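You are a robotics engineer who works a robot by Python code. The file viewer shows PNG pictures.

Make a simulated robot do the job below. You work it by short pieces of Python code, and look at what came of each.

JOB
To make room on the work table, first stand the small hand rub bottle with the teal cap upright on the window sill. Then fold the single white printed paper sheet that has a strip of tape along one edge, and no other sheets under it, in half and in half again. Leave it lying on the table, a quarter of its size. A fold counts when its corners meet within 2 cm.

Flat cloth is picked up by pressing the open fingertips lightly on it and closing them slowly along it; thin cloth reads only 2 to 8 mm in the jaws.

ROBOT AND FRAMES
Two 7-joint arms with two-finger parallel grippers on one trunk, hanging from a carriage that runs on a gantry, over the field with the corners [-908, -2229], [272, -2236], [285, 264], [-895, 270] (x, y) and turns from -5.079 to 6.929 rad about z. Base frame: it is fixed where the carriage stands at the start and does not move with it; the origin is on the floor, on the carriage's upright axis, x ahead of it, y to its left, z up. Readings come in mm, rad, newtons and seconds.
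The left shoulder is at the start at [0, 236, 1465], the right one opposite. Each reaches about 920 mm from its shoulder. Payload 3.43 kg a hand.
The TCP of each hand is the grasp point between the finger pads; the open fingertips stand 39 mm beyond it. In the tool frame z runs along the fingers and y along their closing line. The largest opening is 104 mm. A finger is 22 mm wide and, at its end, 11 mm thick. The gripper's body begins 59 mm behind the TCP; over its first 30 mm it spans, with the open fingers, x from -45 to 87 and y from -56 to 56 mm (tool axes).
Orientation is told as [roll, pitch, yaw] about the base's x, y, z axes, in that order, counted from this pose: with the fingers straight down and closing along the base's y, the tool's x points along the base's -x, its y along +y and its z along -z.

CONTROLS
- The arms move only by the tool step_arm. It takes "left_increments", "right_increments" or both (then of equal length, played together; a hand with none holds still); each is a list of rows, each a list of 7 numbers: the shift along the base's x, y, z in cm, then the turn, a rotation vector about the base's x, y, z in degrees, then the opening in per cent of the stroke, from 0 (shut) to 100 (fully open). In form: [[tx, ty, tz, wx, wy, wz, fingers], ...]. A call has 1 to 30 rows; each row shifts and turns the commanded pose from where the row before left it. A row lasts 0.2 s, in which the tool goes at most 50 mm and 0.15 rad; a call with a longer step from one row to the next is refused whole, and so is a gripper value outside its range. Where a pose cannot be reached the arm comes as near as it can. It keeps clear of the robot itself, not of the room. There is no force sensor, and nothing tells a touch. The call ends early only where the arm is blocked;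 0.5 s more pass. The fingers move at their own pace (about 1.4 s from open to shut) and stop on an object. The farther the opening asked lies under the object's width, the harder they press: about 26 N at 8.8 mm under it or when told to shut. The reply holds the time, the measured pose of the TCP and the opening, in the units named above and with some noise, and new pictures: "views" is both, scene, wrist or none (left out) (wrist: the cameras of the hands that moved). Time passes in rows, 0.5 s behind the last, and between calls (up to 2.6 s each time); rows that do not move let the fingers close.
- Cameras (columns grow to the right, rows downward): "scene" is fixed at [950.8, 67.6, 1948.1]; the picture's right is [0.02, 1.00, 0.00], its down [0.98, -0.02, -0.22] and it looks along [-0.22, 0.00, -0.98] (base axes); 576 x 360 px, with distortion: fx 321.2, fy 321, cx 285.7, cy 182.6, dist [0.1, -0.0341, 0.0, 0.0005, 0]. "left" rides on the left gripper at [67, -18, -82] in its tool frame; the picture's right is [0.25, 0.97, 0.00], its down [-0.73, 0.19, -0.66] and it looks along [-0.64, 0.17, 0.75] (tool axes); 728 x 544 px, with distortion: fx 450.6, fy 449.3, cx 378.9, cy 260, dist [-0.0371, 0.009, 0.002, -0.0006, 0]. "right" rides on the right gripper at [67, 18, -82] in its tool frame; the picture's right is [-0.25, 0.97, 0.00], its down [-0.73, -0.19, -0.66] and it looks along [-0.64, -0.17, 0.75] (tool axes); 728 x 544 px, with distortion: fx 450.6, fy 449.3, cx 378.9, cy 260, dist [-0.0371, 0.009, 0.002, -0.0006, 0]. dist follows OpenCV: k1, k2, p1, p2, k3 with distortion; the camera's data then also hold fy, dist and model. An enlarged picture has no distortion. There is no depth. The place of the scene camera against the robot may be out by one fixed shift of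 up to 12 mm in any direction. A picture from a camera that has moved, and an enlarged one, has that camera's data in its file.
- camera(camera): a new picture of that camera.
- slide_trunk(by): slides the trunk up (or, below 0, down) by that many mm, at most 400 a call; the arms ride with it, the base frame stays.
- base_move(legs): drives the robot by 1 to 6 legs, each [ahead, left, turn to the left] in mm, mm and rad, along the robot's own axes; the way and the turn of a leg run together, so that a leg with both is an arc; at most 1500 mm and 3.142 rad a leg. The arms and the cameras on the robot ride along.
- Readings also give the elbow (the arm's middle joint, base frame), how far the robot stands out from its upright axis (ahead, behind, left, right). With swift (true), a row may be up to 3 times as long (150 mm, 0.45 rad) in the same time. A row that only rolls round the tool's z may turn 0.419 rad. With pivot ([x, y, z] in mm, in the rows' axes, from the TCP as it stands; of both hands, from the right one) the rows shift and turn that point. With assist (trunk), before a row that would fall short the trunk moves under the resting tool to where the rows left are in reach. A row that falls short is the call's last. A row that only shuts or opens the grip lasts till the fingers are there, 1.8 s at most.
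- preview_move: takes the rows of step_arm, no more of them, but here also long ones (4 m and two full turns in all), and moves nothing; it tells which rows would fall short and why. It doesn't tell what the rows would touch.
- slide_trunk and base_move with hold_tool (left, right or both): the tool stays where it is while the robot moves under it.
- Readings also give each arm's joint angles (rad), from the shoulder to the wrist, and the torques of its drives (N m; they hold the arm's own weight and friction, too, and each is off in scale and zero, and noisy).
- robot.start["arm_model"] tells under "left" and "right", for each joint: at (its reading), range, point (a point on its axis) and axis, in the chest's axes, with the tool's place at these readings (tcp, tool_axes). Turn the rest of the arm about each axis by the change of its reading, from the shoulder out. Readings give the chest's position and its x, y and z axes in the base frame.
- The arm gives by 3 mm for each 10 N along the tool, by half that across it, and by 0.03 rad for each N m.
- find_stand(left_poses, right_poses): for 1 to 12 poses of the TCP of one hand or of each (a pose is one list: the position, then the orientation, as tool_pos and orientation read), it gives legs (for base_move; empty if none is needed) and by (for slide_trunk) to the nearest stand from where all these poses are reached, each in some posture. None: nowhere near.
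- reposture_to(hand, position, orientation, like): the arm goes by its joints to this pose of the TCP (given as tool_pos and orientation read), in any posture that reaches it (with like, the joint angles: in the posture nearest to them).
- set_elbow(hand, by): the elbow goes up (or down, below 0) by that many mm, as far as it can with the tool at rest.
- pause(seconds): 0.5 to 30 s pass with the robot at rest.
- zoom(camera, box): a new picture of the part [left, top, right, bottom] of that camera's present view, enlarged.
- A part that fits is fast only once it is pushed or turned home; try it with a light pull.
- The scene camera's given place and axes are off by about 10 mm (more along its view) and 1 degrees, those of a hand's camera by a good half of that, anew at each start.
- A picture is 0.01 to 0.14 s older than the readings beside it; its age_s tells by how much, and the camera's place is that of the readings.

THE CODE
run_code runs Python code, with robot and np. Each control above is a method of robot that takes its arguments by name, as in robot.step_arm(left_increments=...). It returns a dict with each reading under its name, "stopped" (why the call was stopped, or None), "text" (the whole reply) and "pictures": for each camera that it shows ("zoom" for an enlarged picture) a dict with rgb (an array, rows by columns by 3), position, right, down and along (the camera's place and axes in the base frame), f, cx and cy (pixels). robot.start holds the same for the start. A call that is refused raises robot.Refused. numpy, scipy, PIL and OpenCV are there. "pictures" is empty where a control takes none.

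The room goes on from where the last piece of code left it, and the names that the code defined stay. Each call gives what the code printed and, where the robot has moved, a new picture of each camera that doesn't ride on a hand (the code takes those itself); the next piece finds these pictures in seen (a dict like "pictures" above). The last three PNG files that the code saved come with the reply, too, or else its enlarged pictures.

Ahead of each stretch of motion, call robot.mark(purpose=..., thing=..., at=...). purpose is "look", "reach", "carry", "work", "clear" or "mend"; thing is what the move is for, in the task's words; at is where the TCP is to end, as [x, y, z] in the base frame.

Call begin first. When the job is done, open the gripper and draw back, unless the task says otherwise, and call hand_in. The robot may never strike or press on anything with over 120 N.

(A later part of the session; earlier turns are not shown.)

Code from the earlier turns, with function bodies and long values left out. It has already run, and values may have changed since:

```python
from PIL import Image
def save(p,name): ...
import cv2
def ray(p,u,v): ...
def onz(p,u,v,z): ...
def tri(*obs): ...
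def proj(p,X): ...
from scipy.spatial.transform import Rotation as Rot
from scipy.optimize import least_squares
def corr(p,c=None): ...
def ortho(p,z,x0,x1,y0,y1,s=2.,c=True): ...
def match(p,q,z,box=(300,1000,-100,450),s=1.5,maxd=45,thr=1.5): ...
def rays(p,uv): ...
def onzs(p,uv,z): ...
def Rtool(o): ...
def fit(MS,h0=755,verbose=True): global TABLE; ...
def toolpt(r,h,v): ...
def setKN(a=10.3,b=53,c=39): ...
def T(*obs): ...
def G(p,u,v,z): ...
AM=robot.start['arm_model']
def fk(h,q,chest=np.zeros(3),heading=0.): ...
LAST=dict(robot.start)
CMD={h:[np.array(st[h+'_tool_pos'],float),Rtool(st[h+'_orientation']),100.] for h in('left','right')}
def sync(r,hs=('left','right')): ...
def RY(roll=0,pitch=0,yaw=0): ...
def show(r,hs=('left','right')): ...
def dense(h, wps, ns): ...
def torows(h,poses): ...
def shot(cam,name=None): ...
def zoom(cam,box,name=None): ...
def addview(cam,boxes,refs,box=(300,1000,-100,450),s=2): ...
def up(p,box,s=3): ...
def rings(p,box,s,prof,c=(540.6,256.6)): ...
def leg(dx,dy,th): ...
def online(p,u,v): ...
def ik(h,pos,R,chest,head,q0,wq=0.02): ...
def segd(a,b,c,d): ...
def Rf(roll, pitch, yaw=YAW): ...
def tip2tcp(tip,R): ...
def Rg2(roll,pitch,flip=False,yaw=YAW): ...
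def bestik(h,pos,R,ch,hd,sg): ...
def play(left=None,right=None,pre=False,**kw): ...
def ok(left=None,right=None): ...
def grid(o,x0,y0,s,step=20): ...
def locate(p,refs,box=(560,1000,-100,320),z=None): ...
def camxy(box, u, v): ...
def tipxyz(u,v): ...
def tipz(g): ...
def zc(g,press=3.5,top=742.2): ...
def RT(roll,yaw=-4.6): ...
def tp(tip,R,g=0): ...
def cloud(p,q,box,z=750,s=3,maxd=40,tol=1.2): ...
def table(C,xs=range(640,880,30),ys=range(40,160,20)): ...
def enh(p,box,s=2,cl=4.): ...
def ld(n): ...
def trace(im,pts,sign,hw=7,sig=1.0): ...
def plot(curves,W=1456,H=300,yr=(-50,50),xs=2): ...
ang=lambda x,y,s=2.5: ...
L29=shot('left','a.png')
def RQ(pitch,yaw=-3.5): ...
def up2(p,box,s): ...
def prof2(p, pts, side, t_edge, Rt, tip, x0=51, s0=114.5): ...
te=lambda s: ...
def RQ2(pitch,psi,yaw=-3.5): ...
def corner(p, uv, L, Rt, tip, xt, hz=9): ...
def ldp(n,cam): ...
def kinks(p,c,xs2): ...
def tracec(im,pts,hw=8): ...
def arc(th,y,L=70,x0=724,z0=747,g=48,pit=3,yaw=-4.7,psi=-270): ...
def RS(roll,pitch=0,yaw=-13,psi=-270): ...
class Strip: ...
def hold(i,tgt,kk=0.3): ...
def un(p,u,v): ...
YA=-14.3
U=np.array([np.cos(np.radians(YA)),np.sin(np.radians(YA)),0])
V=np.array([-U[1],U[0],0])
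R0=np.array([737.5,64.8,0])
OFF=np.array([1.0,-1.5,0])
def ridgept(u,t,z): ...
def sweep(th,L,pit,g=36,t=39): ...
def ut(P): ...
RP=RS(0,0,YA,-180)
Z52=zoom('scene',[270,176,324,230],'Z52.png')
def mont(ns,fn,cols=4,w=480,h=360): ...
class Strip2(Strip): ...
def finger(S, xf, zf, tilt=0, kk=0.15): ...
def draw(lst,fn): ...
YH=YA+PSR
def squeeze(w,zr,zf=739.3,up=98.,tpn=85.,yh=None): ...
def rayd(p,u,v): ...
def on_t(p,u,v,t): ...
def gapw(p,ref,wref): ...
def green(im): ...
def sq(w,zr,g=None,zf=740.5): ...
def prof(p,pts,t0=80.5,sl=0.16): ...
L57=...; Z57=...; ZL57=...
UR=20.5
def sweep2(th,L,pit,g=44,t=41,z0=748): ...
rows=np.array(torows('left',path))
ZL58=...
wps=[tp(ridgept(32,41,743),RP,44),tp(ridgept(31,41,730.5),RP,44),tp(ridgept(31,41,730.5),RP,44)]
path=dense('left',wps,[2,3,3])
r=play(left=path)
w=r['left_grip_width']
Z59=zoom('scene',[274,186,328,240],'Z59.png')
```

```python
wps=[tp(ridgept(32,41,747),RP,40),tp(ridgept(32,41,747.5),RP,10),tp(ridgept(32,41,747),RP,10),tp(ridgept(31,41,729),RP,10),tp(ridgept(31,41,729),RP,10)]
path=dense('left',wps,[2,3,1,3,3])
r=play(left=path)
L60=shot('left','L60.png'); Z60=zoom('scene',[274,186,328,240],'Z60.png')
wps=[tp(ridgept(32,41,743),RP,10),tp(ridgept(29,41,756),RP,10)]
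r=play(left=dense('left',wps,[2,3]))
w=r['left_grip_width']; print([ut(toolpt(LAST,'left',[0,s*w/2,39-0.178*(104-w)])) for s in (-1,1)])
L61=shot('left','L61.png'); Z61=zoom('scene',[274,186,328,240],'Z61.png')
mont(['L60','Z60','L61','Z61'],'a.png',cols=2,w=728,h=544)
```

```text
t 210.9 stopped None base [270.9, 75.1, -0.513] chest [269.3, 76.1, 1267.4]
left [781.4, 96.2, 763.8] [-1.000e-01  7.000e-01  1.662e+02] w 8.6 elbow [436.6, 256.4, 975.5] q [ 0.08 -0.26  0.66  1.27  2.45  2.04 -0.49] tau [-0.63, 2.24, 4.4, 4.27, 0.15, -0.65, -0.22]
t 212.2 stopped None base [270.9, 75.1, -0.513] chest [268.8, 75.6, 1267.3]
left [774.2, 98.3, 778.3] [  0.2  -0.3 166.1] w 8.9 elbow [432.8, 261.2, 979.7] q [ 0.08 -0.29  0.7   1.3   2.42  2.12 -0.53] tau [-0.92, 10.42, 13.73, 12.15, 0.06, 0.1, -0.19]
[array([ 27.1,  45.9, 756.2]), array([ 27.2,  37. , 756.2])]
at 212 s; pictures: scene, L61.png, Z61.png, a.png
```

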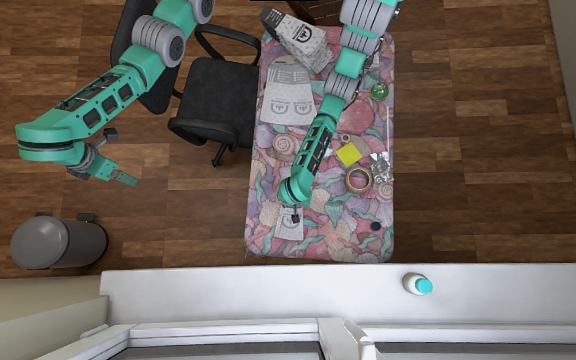

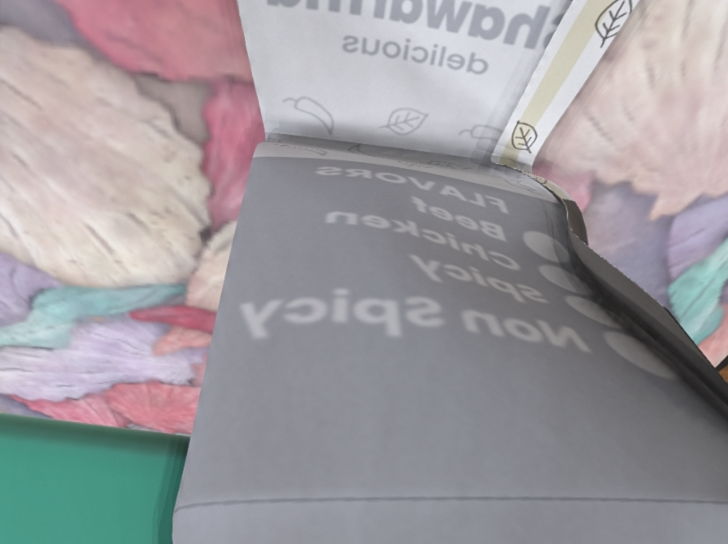

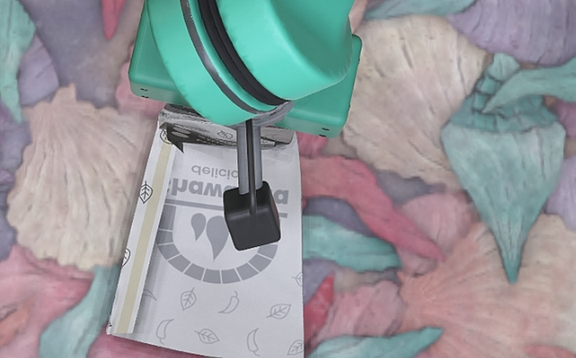

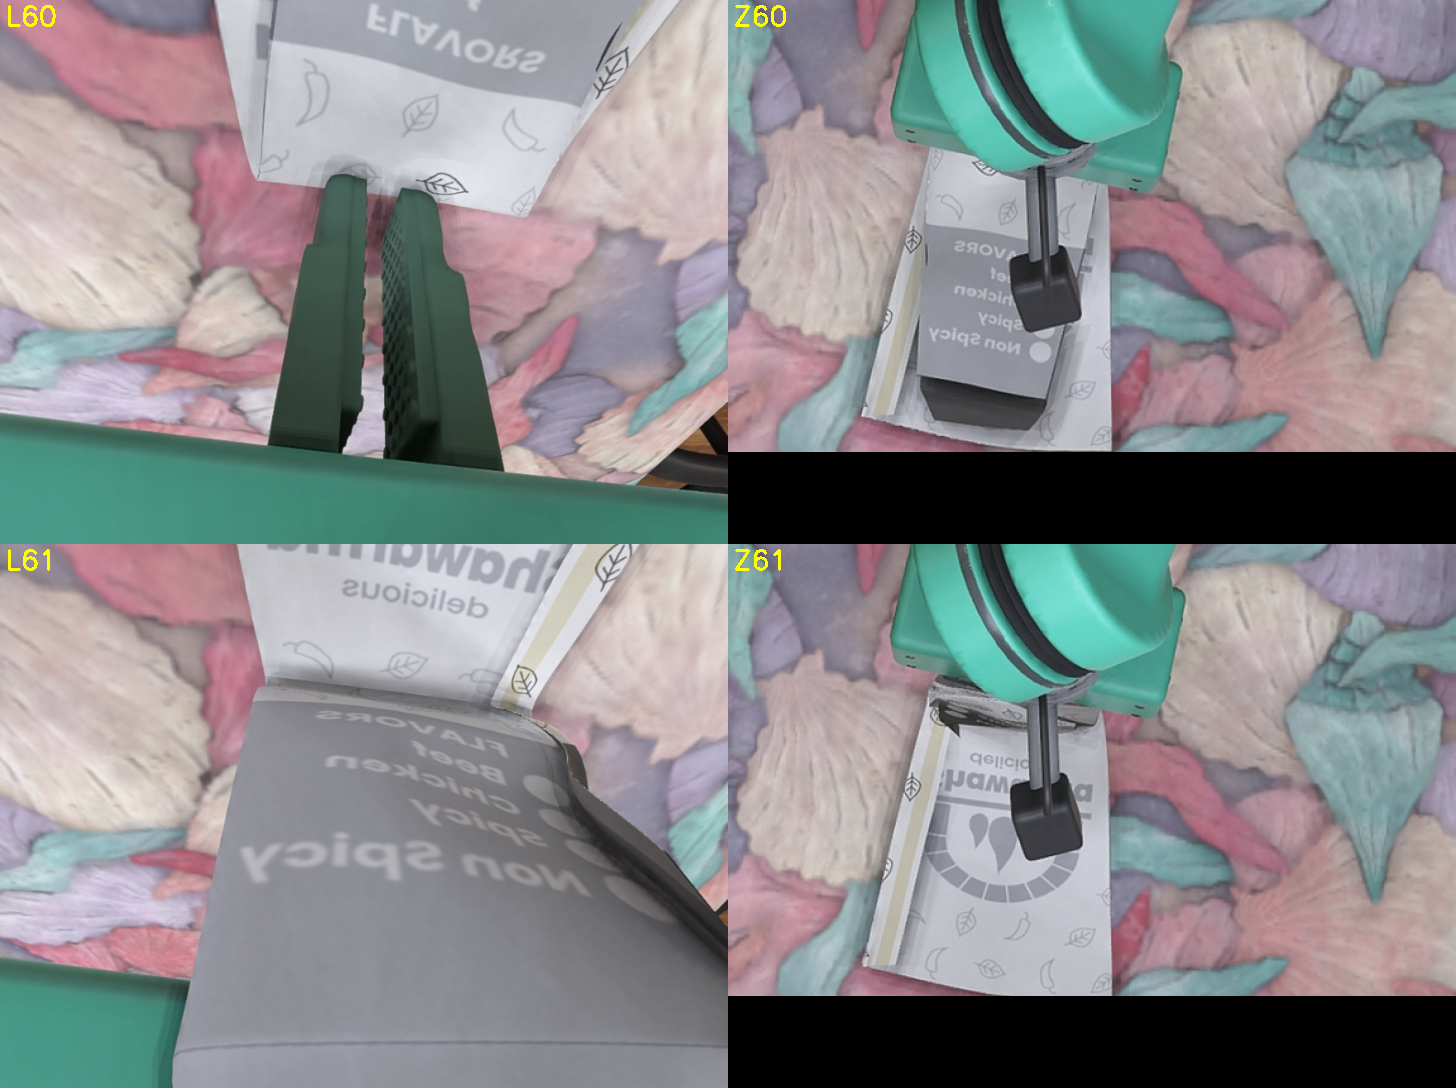

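```python
for n,z in (('L29',742),('L30',750),('L28',742)):
    p=globals()[n]; im=ortho(p,z,600,900,0,160,s=4.); im=np.ascontiguousarray(im)
    globals()['o'+n]=im
print(np.round(corr(L29)['position']),np.round(L29['right'],3))
for nm,(u,v) in dict(tipL=((1215-900)*728/900,(848-680)*728/900),tipR=((1520-900)*728/900,(917-680)*728/900)).items(): print(nm,G(L29,u,v,742))
Image.fromarray(np.hstack([oL29,oL30,oL28])).save('a.png')
mont(['L14','L15','L30','L31','L27','ZL27'],'b.png',cols=3,w=660,h=500)
```

```text
[745. 175. 858.] [ 0.98   0.199 -0.003]
tipL [723.1 113.4 742. ]
tipR [796.8 109.4 742. ]
at 212 s; pictures: a.png, b.png
```

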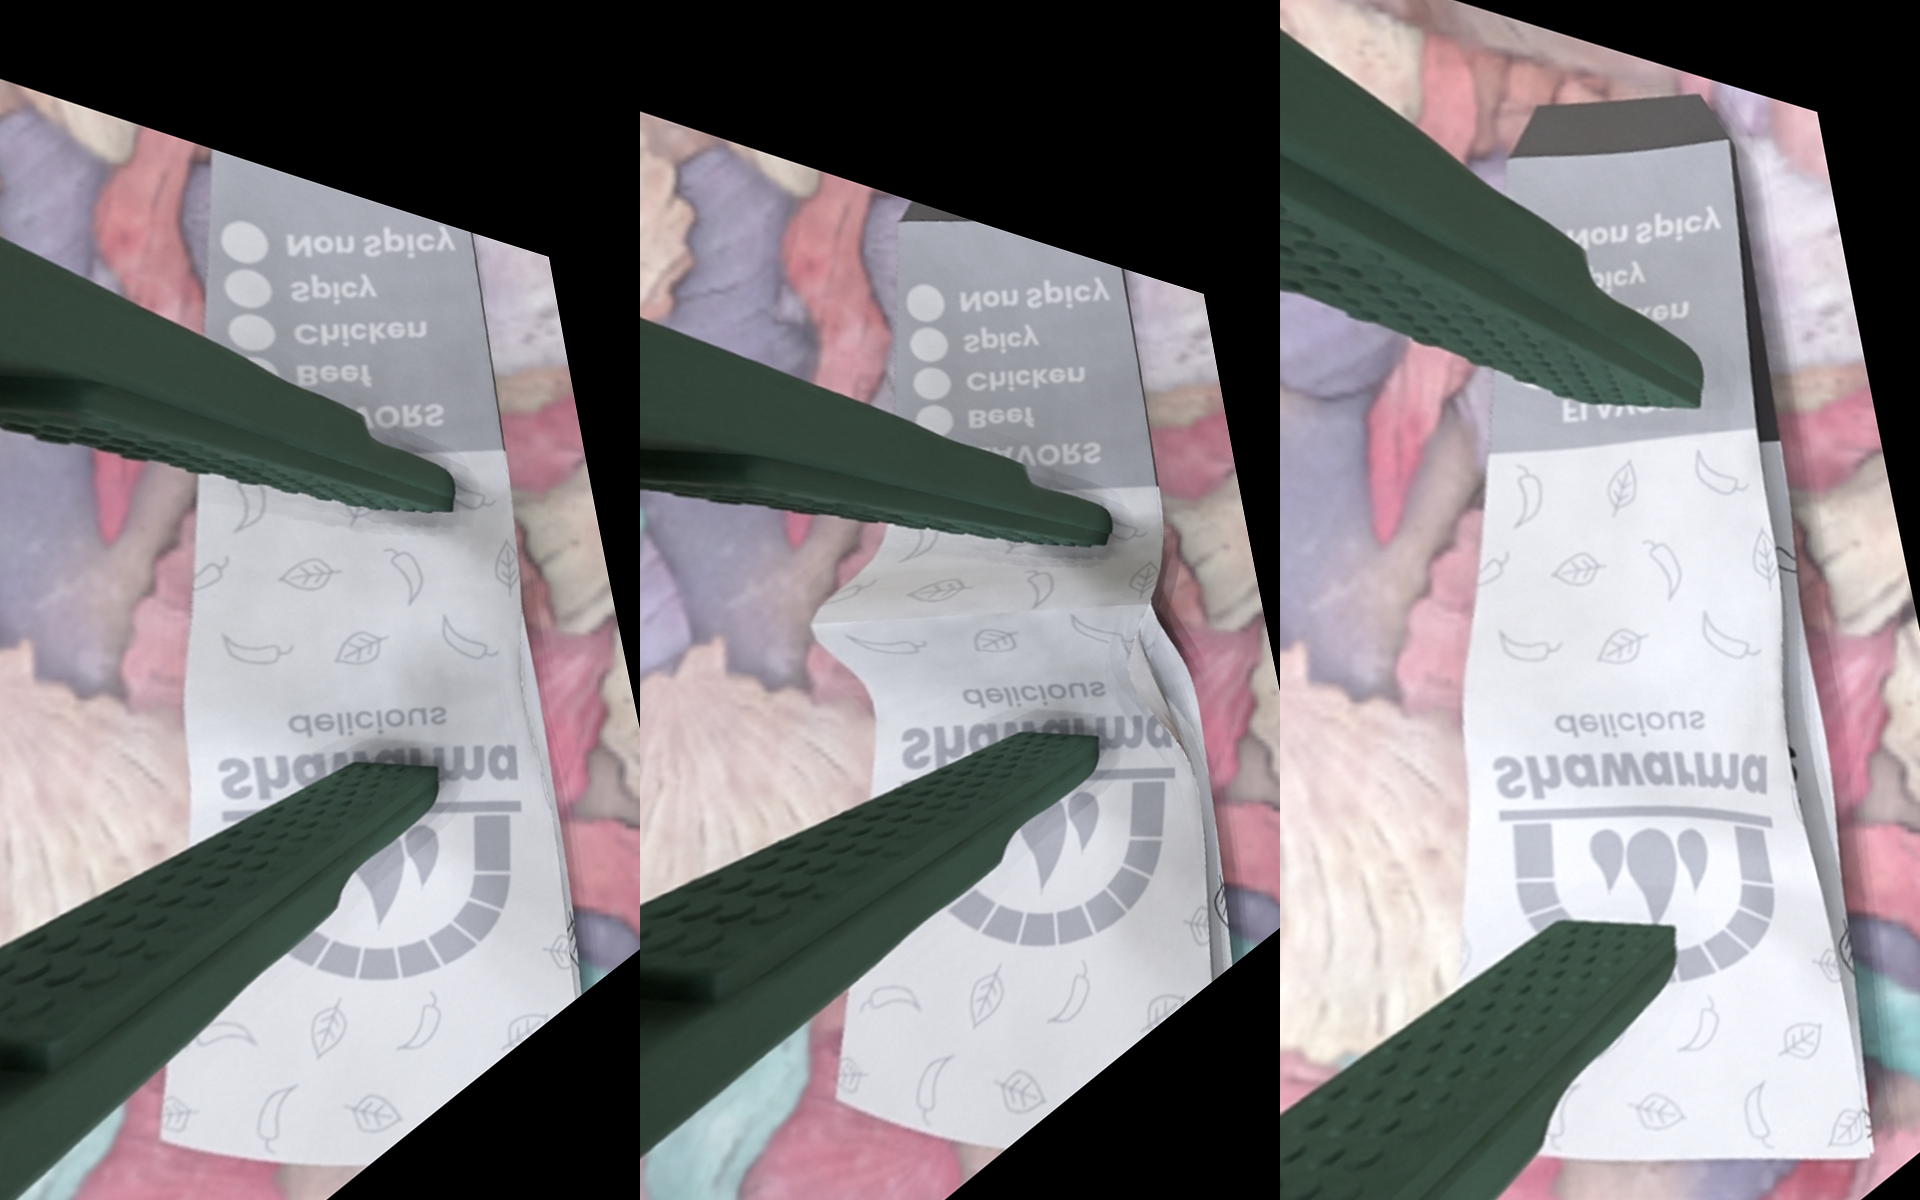

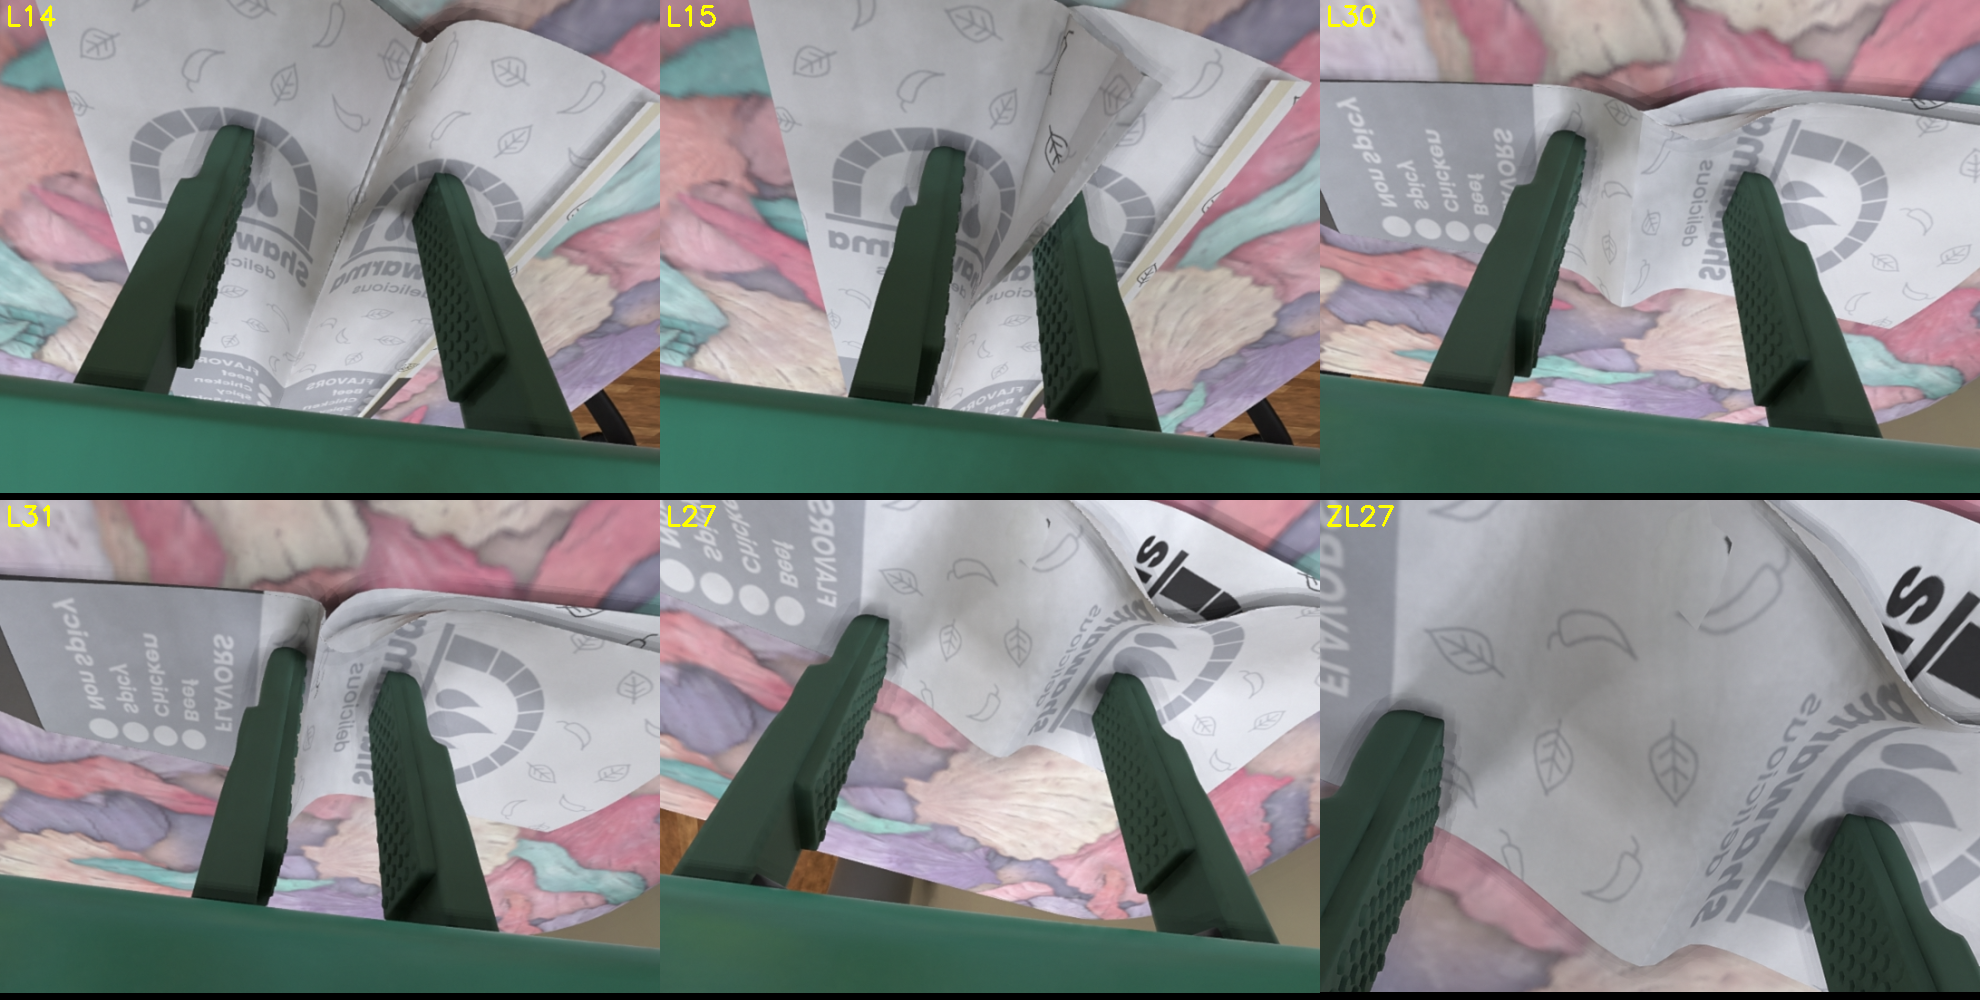

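```python
ZJ=zoom('scene',[362,214,390,238],'ZJ.png')
ZT=zoom('scene',[245,150,400,265],'ZT.png')
out=[]
for n in [k for k,v in globals().items() if isinstance(v,dict) and 'rgb' in v and k[0] in 'LZ' and 'position' in v]:
    p=globals()[n]
    try: q=corr(p)
    except Exception as e: continue
    X=np.array([880,390,765.]); d=(X-np.array(q['position']))@np.array(q['along'])
    uv=proj(q,X)[0]; H,W=p['rgb'].shape[:2]
    if d>0 and 20<uv[0]<W-20 and 20<uv[1]<H-20 and q['position'][2]<1500: out.append((round(p['f']/d,2),n,uv.round(),np.round(q['position'])))
for o in sorted(out,key=lambda o:-o[0])[:8]: print(o)
tiles=[]
for s,n,uv,_ in sorted(out,key=lambda o:-o[0])[:4]:
    im=np.ascontiguousarray(globals()[n]['rgb']).astype(np.uint8); tiles.append(cv2.resize(cv2.getRectSubPix(im,(120,120),(float(uv[0]),float(uv[1]))),None,fx=4,fy=4,interpolation=cv2.INTER_CUBIC))
Image.fromarray(np.hstack(tiles)).save('a.png')
```

```text
(np.float64(1.65), 'L45', array([104., 519.]), array([762.,  64., 860.]))
(np.float64(1.65), 'ZL50b', array([311., 324.]), array([ 726., -109.,  832.]))
(np.float64(1.44), 'L47', array([138., 473.]), array([763.,  46., 896.]))
(np.float64(1.41), 'L42', array([113., 478.]), array([722.,  30., 866.]))
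(np.float64(1.32), 'L48', array([129., 428.]), array([739.,  41., 930.]))
(np.float64(1.26), 'ZL2', array([514., 404.]), array([ 345.,  334., 1302.]))
(np.float64(1.2), 'L41', array([390., 466.]), array([755.,  32., 935.]))
(np.float64(1.17), 'L43', array([212., 397.]), array([653.,  34., 835.]))
at 212 s; pictures: ZJ.png, ZT.png, a.png
```

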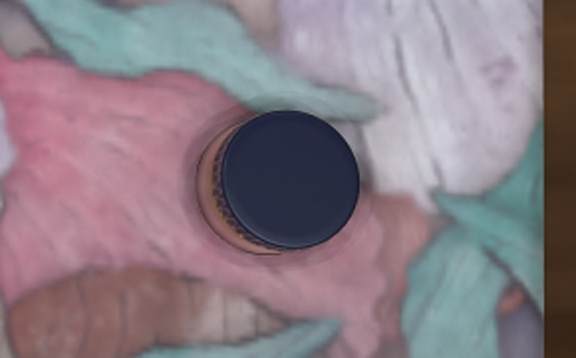

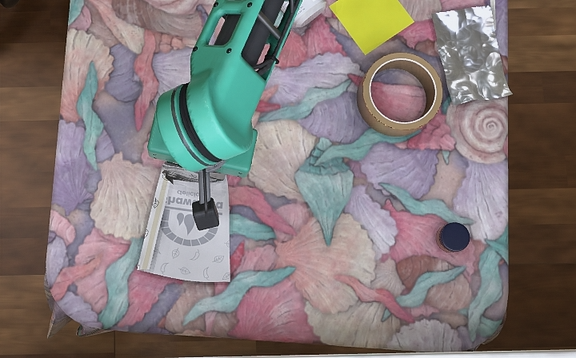

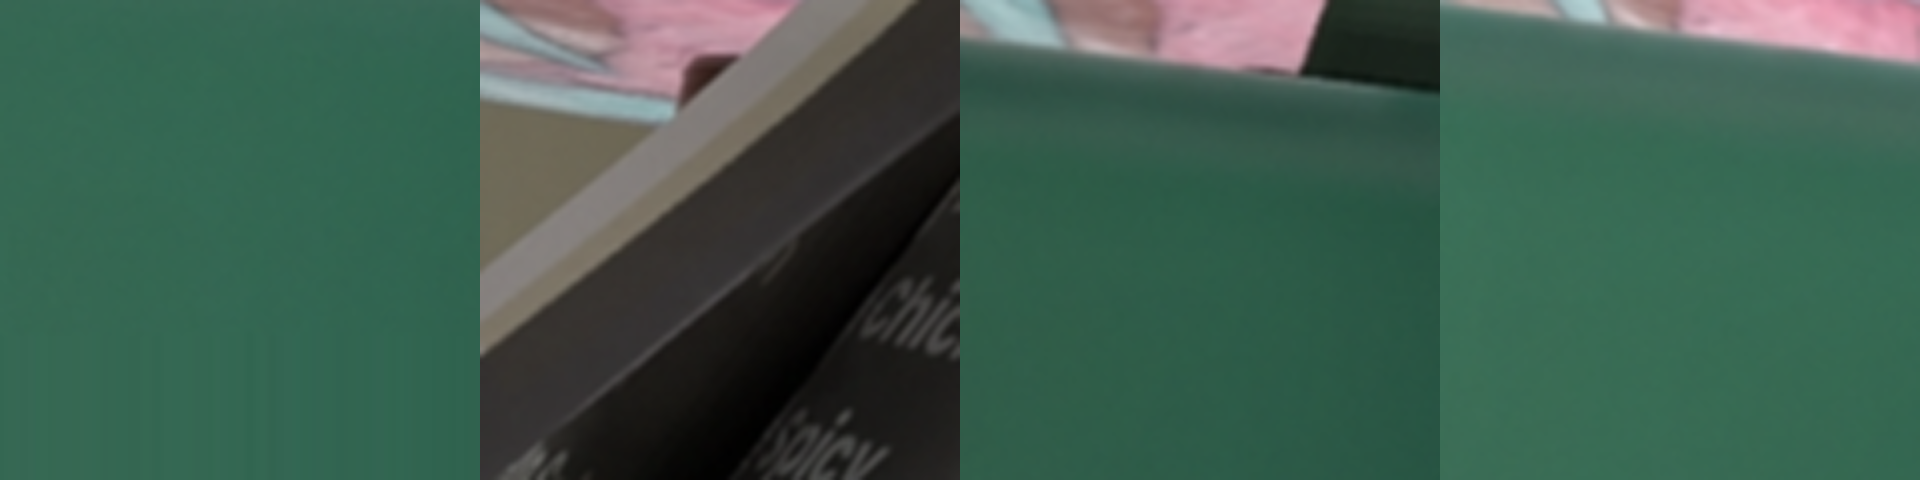

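```python
tiles=[]
for n in ('L43','L44','L48','ZL2'):
    p=globals()[n]; uv=proj(corr(p),[880,390,758.])[0]; print(n,uv.round(1))
    im=np.ascontiguousarray(p['rgb']).astype(np.uint8); t=cv2.resize(cv2.getRectSubPix(im,(96,96),(float(uv[0]),float(uv[1]))),None,fx=5,fy=5,interpolation=cv2.INTER_CUBIC)
    tiles.append((p,uv,t))
for z in (760,770,780): print(z,G(ZJ,290,180,z),np.linalg.norm(G(ZJ,290,111,z)-G(ZJ,290,248,z)))
print('bottom left',G(ZJ,196,186,741),'low',G(ZJ,268,255,741))
def jar(c,r,h):
    a=np.linspace(0,2*np.pi,40); return [np.c_[c[0]+r*np.cos(a),c[1]+r*np.sin(a),np.full(40,z)] for z in (739.8,739.8+h)]
c=G(ZJ,290,180,772)[:2]
o=[]
for p,uv,t in tiles:
    t=t.copy()
    for ring in jar(c,17,32):
        q=(proj(corr(p),ring)-uv+47.5+0.5)*5-0.5; cv2.polylines(t,[q.round().astype(np.int32)],True,(255,255,0),1)
    o.append(t)
Image.fromarray(np.hstack(o)).save('a.png')
```

```text
L43 [220.3 393.7]
L44 [143.6 367.9]
L48 [133.1 419.4]
ZL2 [515.1 397.9]
760 [875.6 392.3 760. ] 33.22679641494199
770 [876.3 389.6 770. ] 33.01893396219809
780 [877.  386.8 780. ] 32.62912809132356
bottom left [875.1 374.2 741. ] low [892.5 390.6 741. ]
at 212 s; pictures: a.png
```

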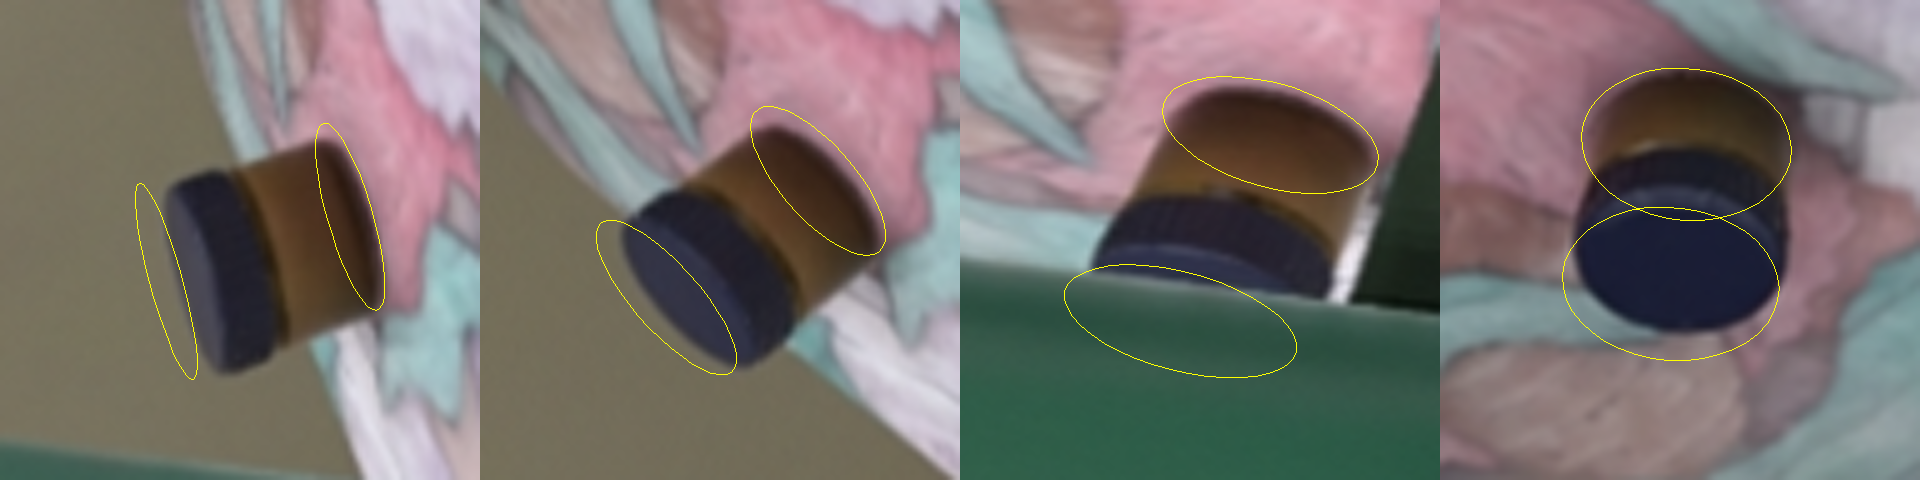

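```python
print('table edge',[G(ZT,u,v,739.8) for u,v in ((508,110),(508,200),(506,290),(495,330),(450,345),(300,340))],G(ZJ,545,100,739.8),G(ZJ,545,300,739.8))
print('roll',G(ZT,404,88,788),G(ZT,404,49,788),G(ZT,404,127,788))
print('foil',G(ZT,450,102,742),G(ZT,511,95,742))
Z62=zoom('scene',[272,198,314,246],'Z62.png')
print('ridge',[ut(G(L61,u,v,744)) for u,v in ((266,140),(400,150),(495,163))])
print('Z61 D',ut(G(Z61,109,334,746)),'N-side',ut(G(Z61,303,350,742)),ut(G(Z61,297,140,744)),'open',ut(G(Z61,160,122,746)))
```

```text
table edge [array([722.5, 475.2, 739.8]), array([832.1, 464.5, 739.8]), array([937.5, 451.9, 739.8]), array([982.8, 434.7, 739.8]), array([998.2, 381. , 739.8]), array([987.9, 207.5, 739.8])] [856.2 462.9 739.8] [905.2 458.1 739.8]
roll [702.3 339.4 788. ] [655. 343. 788.] [748.8 335.9 788. ]
foil [711.1 404.9 742. ] [704.4 479.9 742. ]
ridge [array([ 35.7,  76.2, 744. ]), array([ 42.2,  38.4, 744. ]), array([ 45.4,   9.9, 744. ])]
Z61 D [170.8  -1.2 746. ] N-side [155.5 105.4 742. ] [ 42.3  77.5 744. ] open [ 49.5   0.  746. ]
at 212 s; pictures: Z62.png
```

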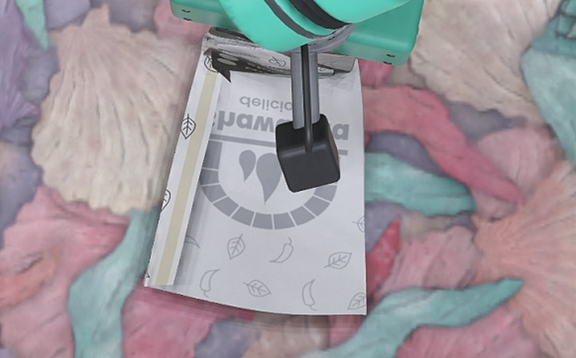

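```python
D_=G(Z62,145,286,748);N_=G(Z62,367,315,742);F_=G(L61,266,140,745);O_=G(L61,495,163,748)
print(D_,N_,F_,O_, G(Z62,359,65,745))
# template from the earlier measures (u,t): folded end, N, D
tmpl=np.array([[0,78.7],[124.3,97.5],[126.5,-10.]]); P=np.array([F_[:2],N_[:2],D_[:2]])
def fit(tm,P):
    a,b=tm-tm.mean(0),P-P.mean(0); th=np.arctan2((a[:,0]*b[:,1]-a[:,1]*b[:,0]).sum(),(a*b).sum())
    Rm=np.array([[np.cos(th),-np.sin(th)],[np.sin(th),np.cos(th)]]); o=P.mean(0)-Rm@tm.mean(0)
    return o,np.degrees(th),(tm@Rm.T+o-P).round(1)
print(fit(tmpl,P))
def setframe(o,yaw):
    global R0,YA,U,V
    R0=np.array([o[0],o[1],0.]);YA=yaw;U=np.array([np.cos(np.radians(YA)),np.sin(np.radians(YA)),0]);V=np.array([-U[1],U[0],0])
o,yw,_=fit(tmpl,P); setframe(o,yw)
print('tips',ut(toolpt(LAST,'left',[0,0,22])),'cam',ut(corr(L61)['position']))
# pressed state, corners against each other
for nm,p,cs in (('Z59',Z59,dict(D=(107,307),B=(153,281),tab=(165,314),M=(255,297),N=(303,340))),('Z52',Z52,dict(D=(126,328),B=(171,300),tab=(181,333)))):
    print(nm,{k:G(p,*v,752 if k in('B','tab','M') else 744)[:2] for k,v in cs.items()})
```

```text
[902.6  20.8 748. ] [919.4 129.3 742. ] [791.4 129.6 745. ] [786.2  64.5 748. ] [796.2 130.  745. ]
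(array([779.68261434,  52.0643402 ]), np.float64(-9.295447849429184), array([[ 1. ,  0.1],
       [-1.3, -1.1],
       [ 0.3,  1. ]]))
tips [-13.   44.7 756.3] cam [ 62.1  57.9 862.1]
Z59 {'D': array([887.8,  20.6]), 'B': array([874.8,  46.6]), 'tab': array([893. ,  52.8]), 'M': array([885.1, 102.6]), 'N': array([908.9, 128.6])}
Z52 {'D': array([862.8,  16.7]), 'B': array([848.7,  42.4]), 'tab': array([867.1,  47.5])}
at 212 s; pictures: none, as the robot has not moved
```

```python
ZM=zoom('scene',[290,125,400,235],'ZM.png')
im=np.ascontiguousarray(ortho(ZM,740,500,960,0,490,s=2.))
for x in range(500,961,50): cv2.line(im,(0,(x-500)*2),(im.shape[1],(x-500)*2),(255,255,255),1); cv2.putText(im,str(x),(2,(x-500)*2-3),cv2.FONT_HERSHEY_SIMPLEX,0.5,(0,0,0),2)
for y in range(0,491,50): cv2.line(im,(y*2,0),(y*2,im.shape[0]),(255,255,255),1); cv2.putText(im,str(y),(y*2+2,14),cv2.FONT_HERSHEY_SIMPLEX,0.5,(0,0,0),2)
Image.fromarray(im).save('a.png')
ZR=zoom('scene',[340,162,378,198],'ZR.png')
print(LAST['right_joint angles'],LAST['stands out'],LAST['trunk travel left (down, up)'])
```

```text
[-0.087, 0.853, 0.625, 0.583, 1.841, 2.866, 1.929] [693.0, 118.0, 331.0, 313.0] [-278.0, 362.0]
at 212 s; pictures: ZM.png, a.png, ZR.png
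```

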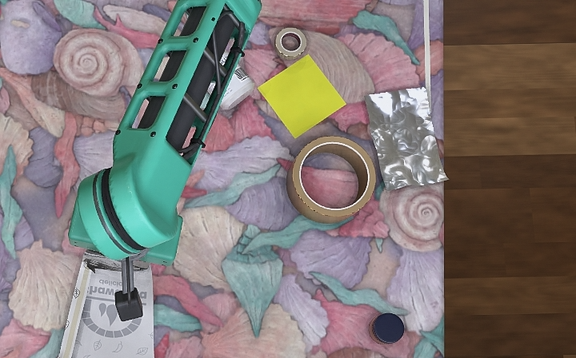

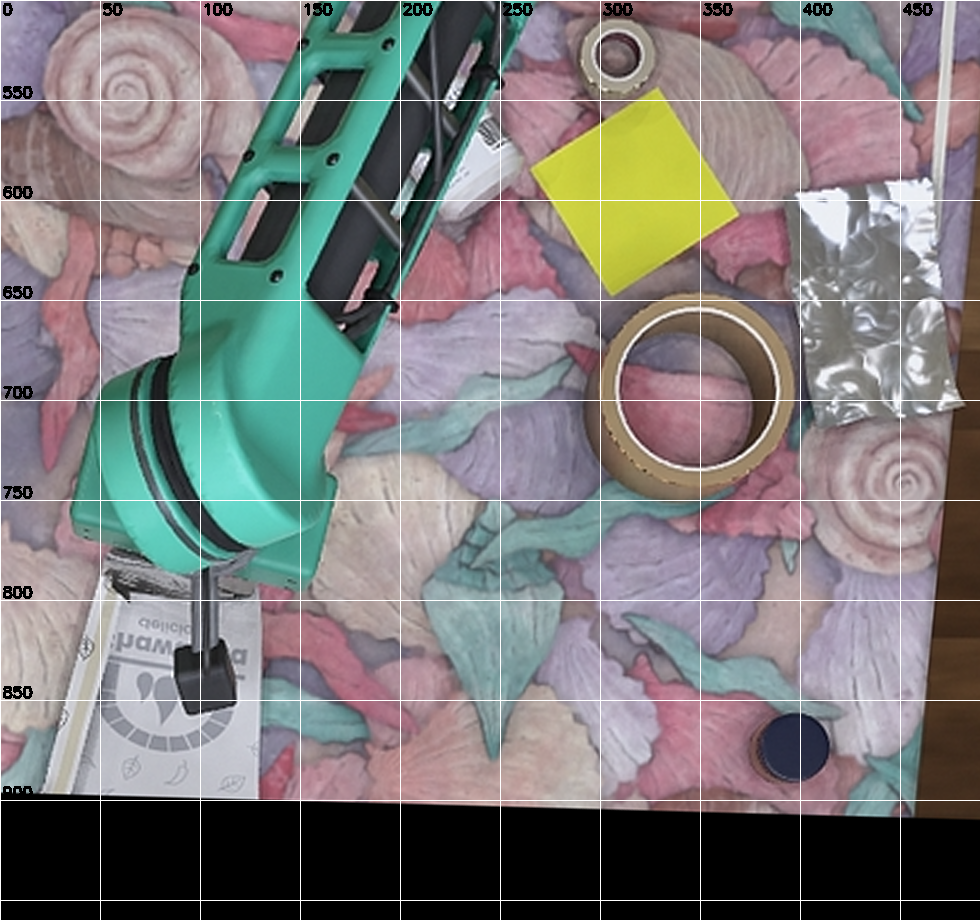

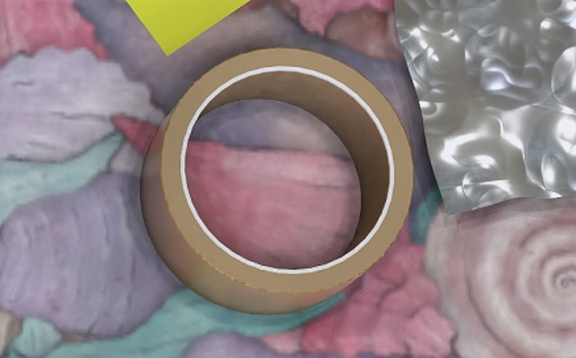

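```python
RC=np.array([702.3,339.4])
def frame(A):
    u=np.array([np.cos(np.radians(A)),np.sin(np.radians(A)),0]);v=np.array([-u[1],u[0],0]);o=np.r_[RC,0]-177.5*u-25*v
    return lambda L,t,z: o+L*u+t*v+np.array([0,0,z])
qL=np.array(LAST['left_joint angles']);qR=np.array(LAST['right_joint angles'])
rng=np.random.default_rng(0)
def sols(h,pose,ch,hd,q0,n=14):
    lo,hi=np.array(AM[h]['range']).T; out=[]
    for i in range(n):
        s=q0 if i==0 else lo+(hi-lo)*rng.uniform(.1,.9,7)
        q,ep,er,pts=ik(h,pose[0],pose[1],ch,hd,s,wq=0.005)
        if ep<1.5 and er<1: out.append((np.abs(q-q0).max().round(2),np.minimum(q-lo,hi-q).min().round(2),q.round(2),pts[3].round()))
    return sorted(out,key=lambda o:o[0])
A=110;Fr=frame(A)
for base in ((271,75,-0.513),(271,150,0.),(220,230,0.),(271,100,0.3)):
    ch=np.array([base[0],base[1],1265.]);hd=base[2]; print('== base',base)
    for nm,h,pose,q0 in (('L pin',"left",tp(Fr(108,86,745),RS(0,-20,A,-180),0),qL),('R psi0',"right",tp(Fr(52,40,745),RS(0,15,A,0),30),qR),('R psi-90',"right",tp(Fr(52,40,745),RS(0,15,A,-90),10),qR),('R psi90',"right",tp(Fr(52,40,745),RS(0,15,A,90),10),qR)):
        s=sols(h,pose,ch,hd,q0); print(nm,len(s)); [print('    ',*x) for x in s[:2]]
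```

```text
== base (271, 75, -0.513)
L pin 5
     1.65 0.0 [ 0.7  -0.71  0.4   1.95  2.86  1.93  1.12] [270. 258. 977.]
     1.65 0.01 [ 0.7  -0.66  0.32  2.    2.86  1.94  1.12] [270. 258. 973.]
R psi0 0
R psi-90 0
R psi90 0
== base (271, 150, 0.0)
L pin 10
     2.02 0.02 [-0.15 -0.2   0.15  1.78  2.84  1.89  1.49] [268. 386. 943.]
     2.02 0.03 [-0.15  0.07 -0.38  2.05  2.83  1.91  1.48] [268. 386. 938.]
R psi0 9
     0.91 0.11 [-0.47  0.38  0.04  1.23  2.75  1.98  1.05] [415. -13. 983.]
     0.91 0.12 [-0.47  0.54 -0.28  1.4   2.74  2.    1.05] [415. -13. 980.]
R psi-90 9
     0.91 0.11 [-0.47  0.54 -0.27  1.39  2.75  1.98  2.63] [415. -13. 980.]
     0.94 0.08 [-0.47  0.25  0.36  1.01  2.78  1.92  2.65] [415. -13. 996.]
R psi90 5
     2.41 0.07 [-0.47  0.19  0.49  0.9   2.8   1.89 -0.48] [ 416.  -12. 1005.]
     2.43 0.1 [-0.47  0.33  0.17  1.14  2.76  1.95 -0.5 ] [415. -13. 987.]
== base (220, 230, 0.0)
L pin 10
     2.22 0.0 [-0.31 -0.08  0.34  1.43  2.86  1.78  1.69] [282. 446. 957.]
     2.22 0.0 [-0.31 -0.08  0.34  1.43  2.86  1.78  1.69] [282. 446. 957.]
R psi0 10
     1.02 0.06 [-0.3   0.22  0.63  0.68  2.8   1.88  0.91] [ 394.   48. 1029.]
     1.04 0.09 [-0.3   0.3   0.4   0.88  2.77  1.94  0.89] [ 392.   47. 1011.]
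R psi-90 7
     0.9 0.12 [-0.3   0.53 -0.14  1.23  2.74  2.    2.44] [391.  47. 991.]
     0.92 0.1 [-0.3   0.36  0.23  1.    2.76  1.97  2.46] [ 391.   47. 1001.]
R psi90 6
     2.63 0.12 [-0.3   0.54 -0.14  1.23  2.74  2.   -0.7 ] [391.  47. 991.]
     2.63 0.12 [-0.3   0.56 -0.18  1.25  2.74  2.01 -0.7 ] [391.  47. 991.]
== base (271, 100, 0.3)
L pin 9
     1.84 0.03 [-0.29  0.06  0.03  1.63  2.83  1.95  1.31] [263. 326. 946.]
     1.85 0.0 [-0.29 -0.14  0.45  1.37  2.86  1.89  1.32] [263. 326. 962.]
R psi0 7
     0.9 0.12 [-0.3   0.16  0.23  1.3   2.74  1.98  1.19] [441. -57. 970.]
     0.92 0.1 [-0.3   0.06  0.45  1.15  2.76  1.94  1.21] [441. -57. 981.]
R psi-90 10
     0.91 0.11 [-0.3   0.16  0.22  1.3   2.75  1.97  2.77] [441. -56. 969.]
     0.92 0.1 [-0.3   0.09  0.39  1.19  2.76  1.94  2.78] [441. -56. 977.]
R psi90 6
     2.28 0.09 [-0.3   0.04  0.5   1.1   2.78  1.92 -0.35] [441. -56. 984.]
     2.28 0.08 [-0.3   0.    0.59  1.04  2.79  1.9  -0.35] [441. -56. 990.]
at 212 s; pictures: none, as the robot has not moved
```

```python
def ikm(h,pose,ch,hd,q0):
    lo,hi=np.array(AM[h]['range']).T
    def f(q):
        p,Rt,_=fk(h,q,ch,hd); m=np.minimum(q-lo,hi-q)
        return np.r_[(p-pose[0])/20,Rot.from_matrix(Rt@pose[1].T).as_rotvec()*20,0.1*np.maximum(0.4-m,0)]
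    s=least_squares(f,np.clip(q0,lo+1e-3,hi-1e-3),bounds=(lo,hi)); q=s.x; p,Rt,pts=fk(h,q,ch,hd)
    return q,np.linalg.norm(p-pose[0]),np.degrees(np.linalg.norm(Rot.from_matrix(Rt@pose[1].T).as_rotvec())),np.minimum(q-lo,hi-q).min(),pts
sL=np.array([-0.15,-0.2,0.15,1.78,2.7,1.89,1.49]);sR=np.array([-0.47,0.38,0.04,1.23,2.7,1.98,1.05])
for A in (100,115):
  Fr=frame(A)
  for base in ((271,150,0.),(271,230,0.),(200,200,0.),(271,170,0.25),(200,130,0.25),(271,230,-0.25)):
    for cz in (1265,1340):
        ch=np.array([base[0],base[1],cz]);hd=base[2]
        a=ikm('left',tp(Fr(108,86,745),RS(0,-18,A,-180),0),ch,hd,sL); b=ikm('right',tp(Fr(52,40,745),RS(0,18,A,0),30),ch,hd,sR)
        print(A,base,cz,'L',round(a[1],1),round(a[2],1),round(a[3],2),'R',round(b[1],1),round(b[2],1),round(b[3],2),'wrists',np.round(a[4][5]),np.round(b[4][5]),round(np.linalg.norm(a[4][5]-b[4][5])))
```

```text
100 (271, 150, 0.0) 1265 L 0.0 0.0 0.09 R 0.0 0.0 0.06 wrists [642. 332. 968.] [722. 140. 974.] 208
100 (271, 150, 0.0) 1340 L 5.0 1.3 0.0 R 11.2 2.4 0.0 wrists [644. 328. 975.] [719. 146. 987.] 198
100 (271, 230, 0.0) 1265 L 0.0 0.0 0.08 R 0.0 0.0 0.1 wrists [642. 332. 968.] [722. 140. 974.] 208
100 (271, 230, 0.0) 1340 L 6.1 1.7 0.0 R 5.0 1.1 0.0 wrists [642. 326. 977.] [722. 143. 980.] 200
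100 (200, 200, 0.0) 1265 L 0.0 0.0 0.07 R 0.0 0.0 0.03 wrists [642. 332. 968.] [722. 140. 974.] 208
100 (200, 200, 0.0) 1340 L 8.4 2.1 0.0 R 17.6 3.2 0.0 wrists [642. 326. 979.] [715. 146. 992.] 194
100 (271, 170, 0.25) 1265 L 0.0 0.0 0.08 R 0.0 0.0 0.09 wrists [642. 332. 968.] [722. 140. 974.] 208
100 (271, 170, 0.25) 1340 L 6.6 1.7 0.0 R 5.3 1.3 0.0 wrists [643. 327. 977.] [722. 144. 980.] 200
100 (200, 130, 0.25) 1265 L 0.0 0.0 0.06 R 0.0 0.0 0.04 wrists [642. 332. 968.] [722. 140. 974.] 208
100 (200, 130, 0.25) 1340 L 11.2 2.4 0.0 R 13.9 2.9 0.0 wrists [641. 325. 981.] [717. 147. 989.] 194
100 (271, 230, -0.25) 1265 L 0.0 0.0 0.07 R 0.0 0.0 0.07 wrists [642. 332. 968.] [722. 140. 974.] 208
100 (271, 230, -0.25) 1340 L 6.2 1.8 0.0 R 11.2 2.1 0.0 wrists [643. 325. 977.] [719. 145. 986.] 196
115 (271, 150, 0.0) 1265 L 0.0 0.0 0.08 R 0.0 0.0 0.06 wrists [646. 316. 968.] [773. 152. 974.] 208
115 (271, 150, 0.0) 1340 L 5.6 1.6 0.0 R 15.1 2.5 0.0 wrists [647. 311. 976.] [766. 155. 989.] 196
115 (271, 230, 0.0) 1265 L 0.0 0.0 0.09 R 0.0 0.0 0.13 wrists [646. 316. 968.] [773. 152. 974.] 208
115 (271, 230, 0.0) 1340 L 3.9 1.2 0.0 R 3.2 0.6 0.0 wrists [645. 312. 974.] [772. 153. 977.] 203
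115 (200, 200, 0.0) 1265 L 0.0 0.0 0.06 R 0.0 0.0 0.01 wrists [646. 316. 968.] [773. 152. 974.] 208
115 (200, 200, 0.0) 1340 L 7.9 2.1 0.0 R 27.9 3.4 0.0 wrists [645. 309. 978.] [755. 155. 998.] 190
115 (271, 170, 0.25) 1265 L 0.0 0.0 0.07 R 0.0 0.0 0.12 wrists [646. 316. 968.] [773. 152. 974.] 208
115 (271, 170, 0.25) 1340 L 7.3 2.0 0.0 R 3.1 0.6 0.0 wrists [646. 309. 978.] [773. 153. 977.] 201
115 (200, 130, 0.25) 1265 L 0.0 0.0 0.03 R 0.0 0.0 0.03 wrists [646. 316. 968.] [773. 152. 974.] 208
115 (200, 130, 0.25) 1340 L 13.6 3.2 0.0 R 20.4 3.1 0.0 wrists [644. 306. 984.] [762. 156. 993.] 191
115 (271, 230, -0.25) 1265 L 0.0 0.0 0.09 R 0.0 0.0 0.07 wrists [646. 316. 968.] [773. 152. 974.] 208
115 (271, 230, -0.25) 1340 L 3.1 1.0 0.0 R 16.3 2.2 0.0 wrists [646. 312. 973.] [764. 155. 988.] 197
at 212 s; pictures: none, as the robot has not moved
```

```python
A=110;Fr=frame(A)
Ncur=ridgept(108,86,745)-OFF
for base in ((271,200,0.),(271,170,0.),(271,150,0.1)):
    for cz in (1265,1220,1180,1140):
        ch=np.array([base[0],base[1],cz]);hd=base[2]; o=[]
        for h,pose,s in (('left',tp(ridgept(-10,60,806),RS(0,0,YA,-180),10),qL),('left',tp(Ncur,RS(0,0,YA,-180),0),qL),('left',tp(Fr(108,86,745),RS(0,-18,A,-180),0),sL),('left',tp(Fr(177.5,68,765),RS(0,-15,A,-180),30),sL),
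                         ('right',(np.array([733.2,-392.2,1112.3]),CMD['right'][1]),qR),('right',tp(Fr(-10,40,810),RS(0,25,A,0),30),sR),('right',tp(Fr(52,40,745),RS(0,18,A,0),30),sR)):
            a=ikm(h,pose,ch,hd,s); o.append((round(a[1]),round(float(a[3]),2),int(a[4][3][2])))
        print(base,cz,o)
```

```text
(271, 200, 0.0) 1265 [(0, 0.4, 1048), (43, 0.14, 1140), (0, 0.08, 938), (0, 0.2, 938), (0, 0.14, 1197), (0, 0.15, 975), (0, 0.1, 970)]
(271, 200, 0.0) 1220 [(0, 0.47, 1017), (30, 0.18, 1113), (0, 0.16, 894), (0, 0.32, 893), (0, 0.04, 1187), (0, 0.28, 935), (0, 0.19, 926)]
(271, 200, 0.0) 1180 [(0, 0.56, 985), (21, 0.21, 1089), (0, 0.26, 854), (0, 0.4, 866), (8, 0.0, 1169), (0, 0.28, 935), (0, 0.3, 889)]
(271, 200, 0.0) 1140 [(0, 0.42, 956), (13, 0.23, 1067), (0, 0.37, 816), (0, 0.4, 858), (24, 0.0, 1149), (0, 0.28, 935), (0, 0.36, 870)]
(271, 170, 0.0) 1265 [(0, 0.41, 1044), (34, 0.14, 1138), (0, 0.08, 938), (0, 0.21, 938), (0, 0.09, 1191), (0, 0.11, 978), (0, 0.07, 975)]
(271, 170, 0.0) 1220 [(0, 0.5, 1006), (21, 0.18, 1111), (0, 0.17, 893), (0, 0.33, 893), (0, 0.01, 1184), (0, 0.23, 937), (0, 0.17, 932)]
(271, 170, 0.0) 1180 [(0, 0.52, 975), (11, 0.21, 1088), (0, 0.26, 854), (0, 0.41, 867), (14, 0.0, 1159), (0, 0.27, 925), (0, 0.26, 895)]
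(271, 170, 0.0) 1140 [(0, 0.4, 952), (3, 0.23, 1065), (0, 0.38, 815), (0, 0.4, 865), (30, 0.0, 1136), (0, 0.27, 925), (0, 0.36, 864)]
(271, 150, 0.1) 1265 [(0, 0.4, 1048), (44, 0.14, 1140), (0, 0.08, 939), (0, 0.21, 939), (0, 0.03, 1185), (0, 0.11, 970), (0, 0.08, 969)]
(271, 150, 0.1) 1220 [(0, 0.48, 1012), (31, 0.18, 1113), (0, 0.17, 894), (0, 0.33, 894), (4, 0.0, 1175), (0, 0.23, 929), (0, 0.17, 925)]
(271, 150, 0.1) 1180 [(0, 0.54, 981), (21, 0.21, 1089), (0, 0.26, 856), (0, 0.4, 869), (20, 0.0, 1145), (0, 0.27, 917), (0, 0.26, 888)]
(271, 150, 0.1) 1140 [(0, 0.4, 952), (13, 0.23, 1067), (0, 0.38, 818), (0, 0.4, 869), (36, 0.0, 1116), (0, 0.27, 917), (0, 0.36, 858)]
at 212 s; pictures: none, as the robot has not moved
```

```python
RP=RS(0,0,YA,-180)
wps=[tp(ridgept(-12,58,806),RP,6),tp(ridgept(25,98,812),RP,0),tp(ridgept(88,92,800),RP,0),tp(ridgept(104,86,752),RP,0)]
path=dense('left',wps,[3,2,3,3])
def dragpath(z,n=16):
    a=ridgept(104,86,z); b=Fr(86,86,z)+OFF; s=np.linspace(0,1,n+1)[1:]; s=0.5*s+0.5*(3*s*s-2*s**3)
    return [tp(a+(b-a)*f,RS(0,0,YA+(A-YA)*f,-180),0) for f in s]
if ok(left=path+dragpath(740,10)):
    robot.mark(purpose='mend',thing='paper sheet, to slide it beside the tape roll',at=[float(x) for x in path[-1][0]])
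    r=play(left=path)
    L63=shot('left','L63.png'); Z63=zoom('scene',[272,198,314,246],'Z63.png')
    print(ut(toolpt(LAST,'left',[0,0,20.5])))
```

```text
every row is in reach
t 215.0 stopped None base [270.9, 75.1, -0.513] chest [268.9, 75.5, 1267.3]
left [894.3, 121.9, 773.3] [  0.3  -0.2 171.1] w 0.0 elbow [538.6, 236.3, 1007.2] q [ 0.21  0.16  0.53  0.93  2.49  1.99 -0.51] tau [-0.09, 15.57, 15.82, 11.94, 0.21, 0.01, -0.15]
[101.8  87.3 752.8]
at 215 s; pictures: scene, L63.png, Z63.png
```

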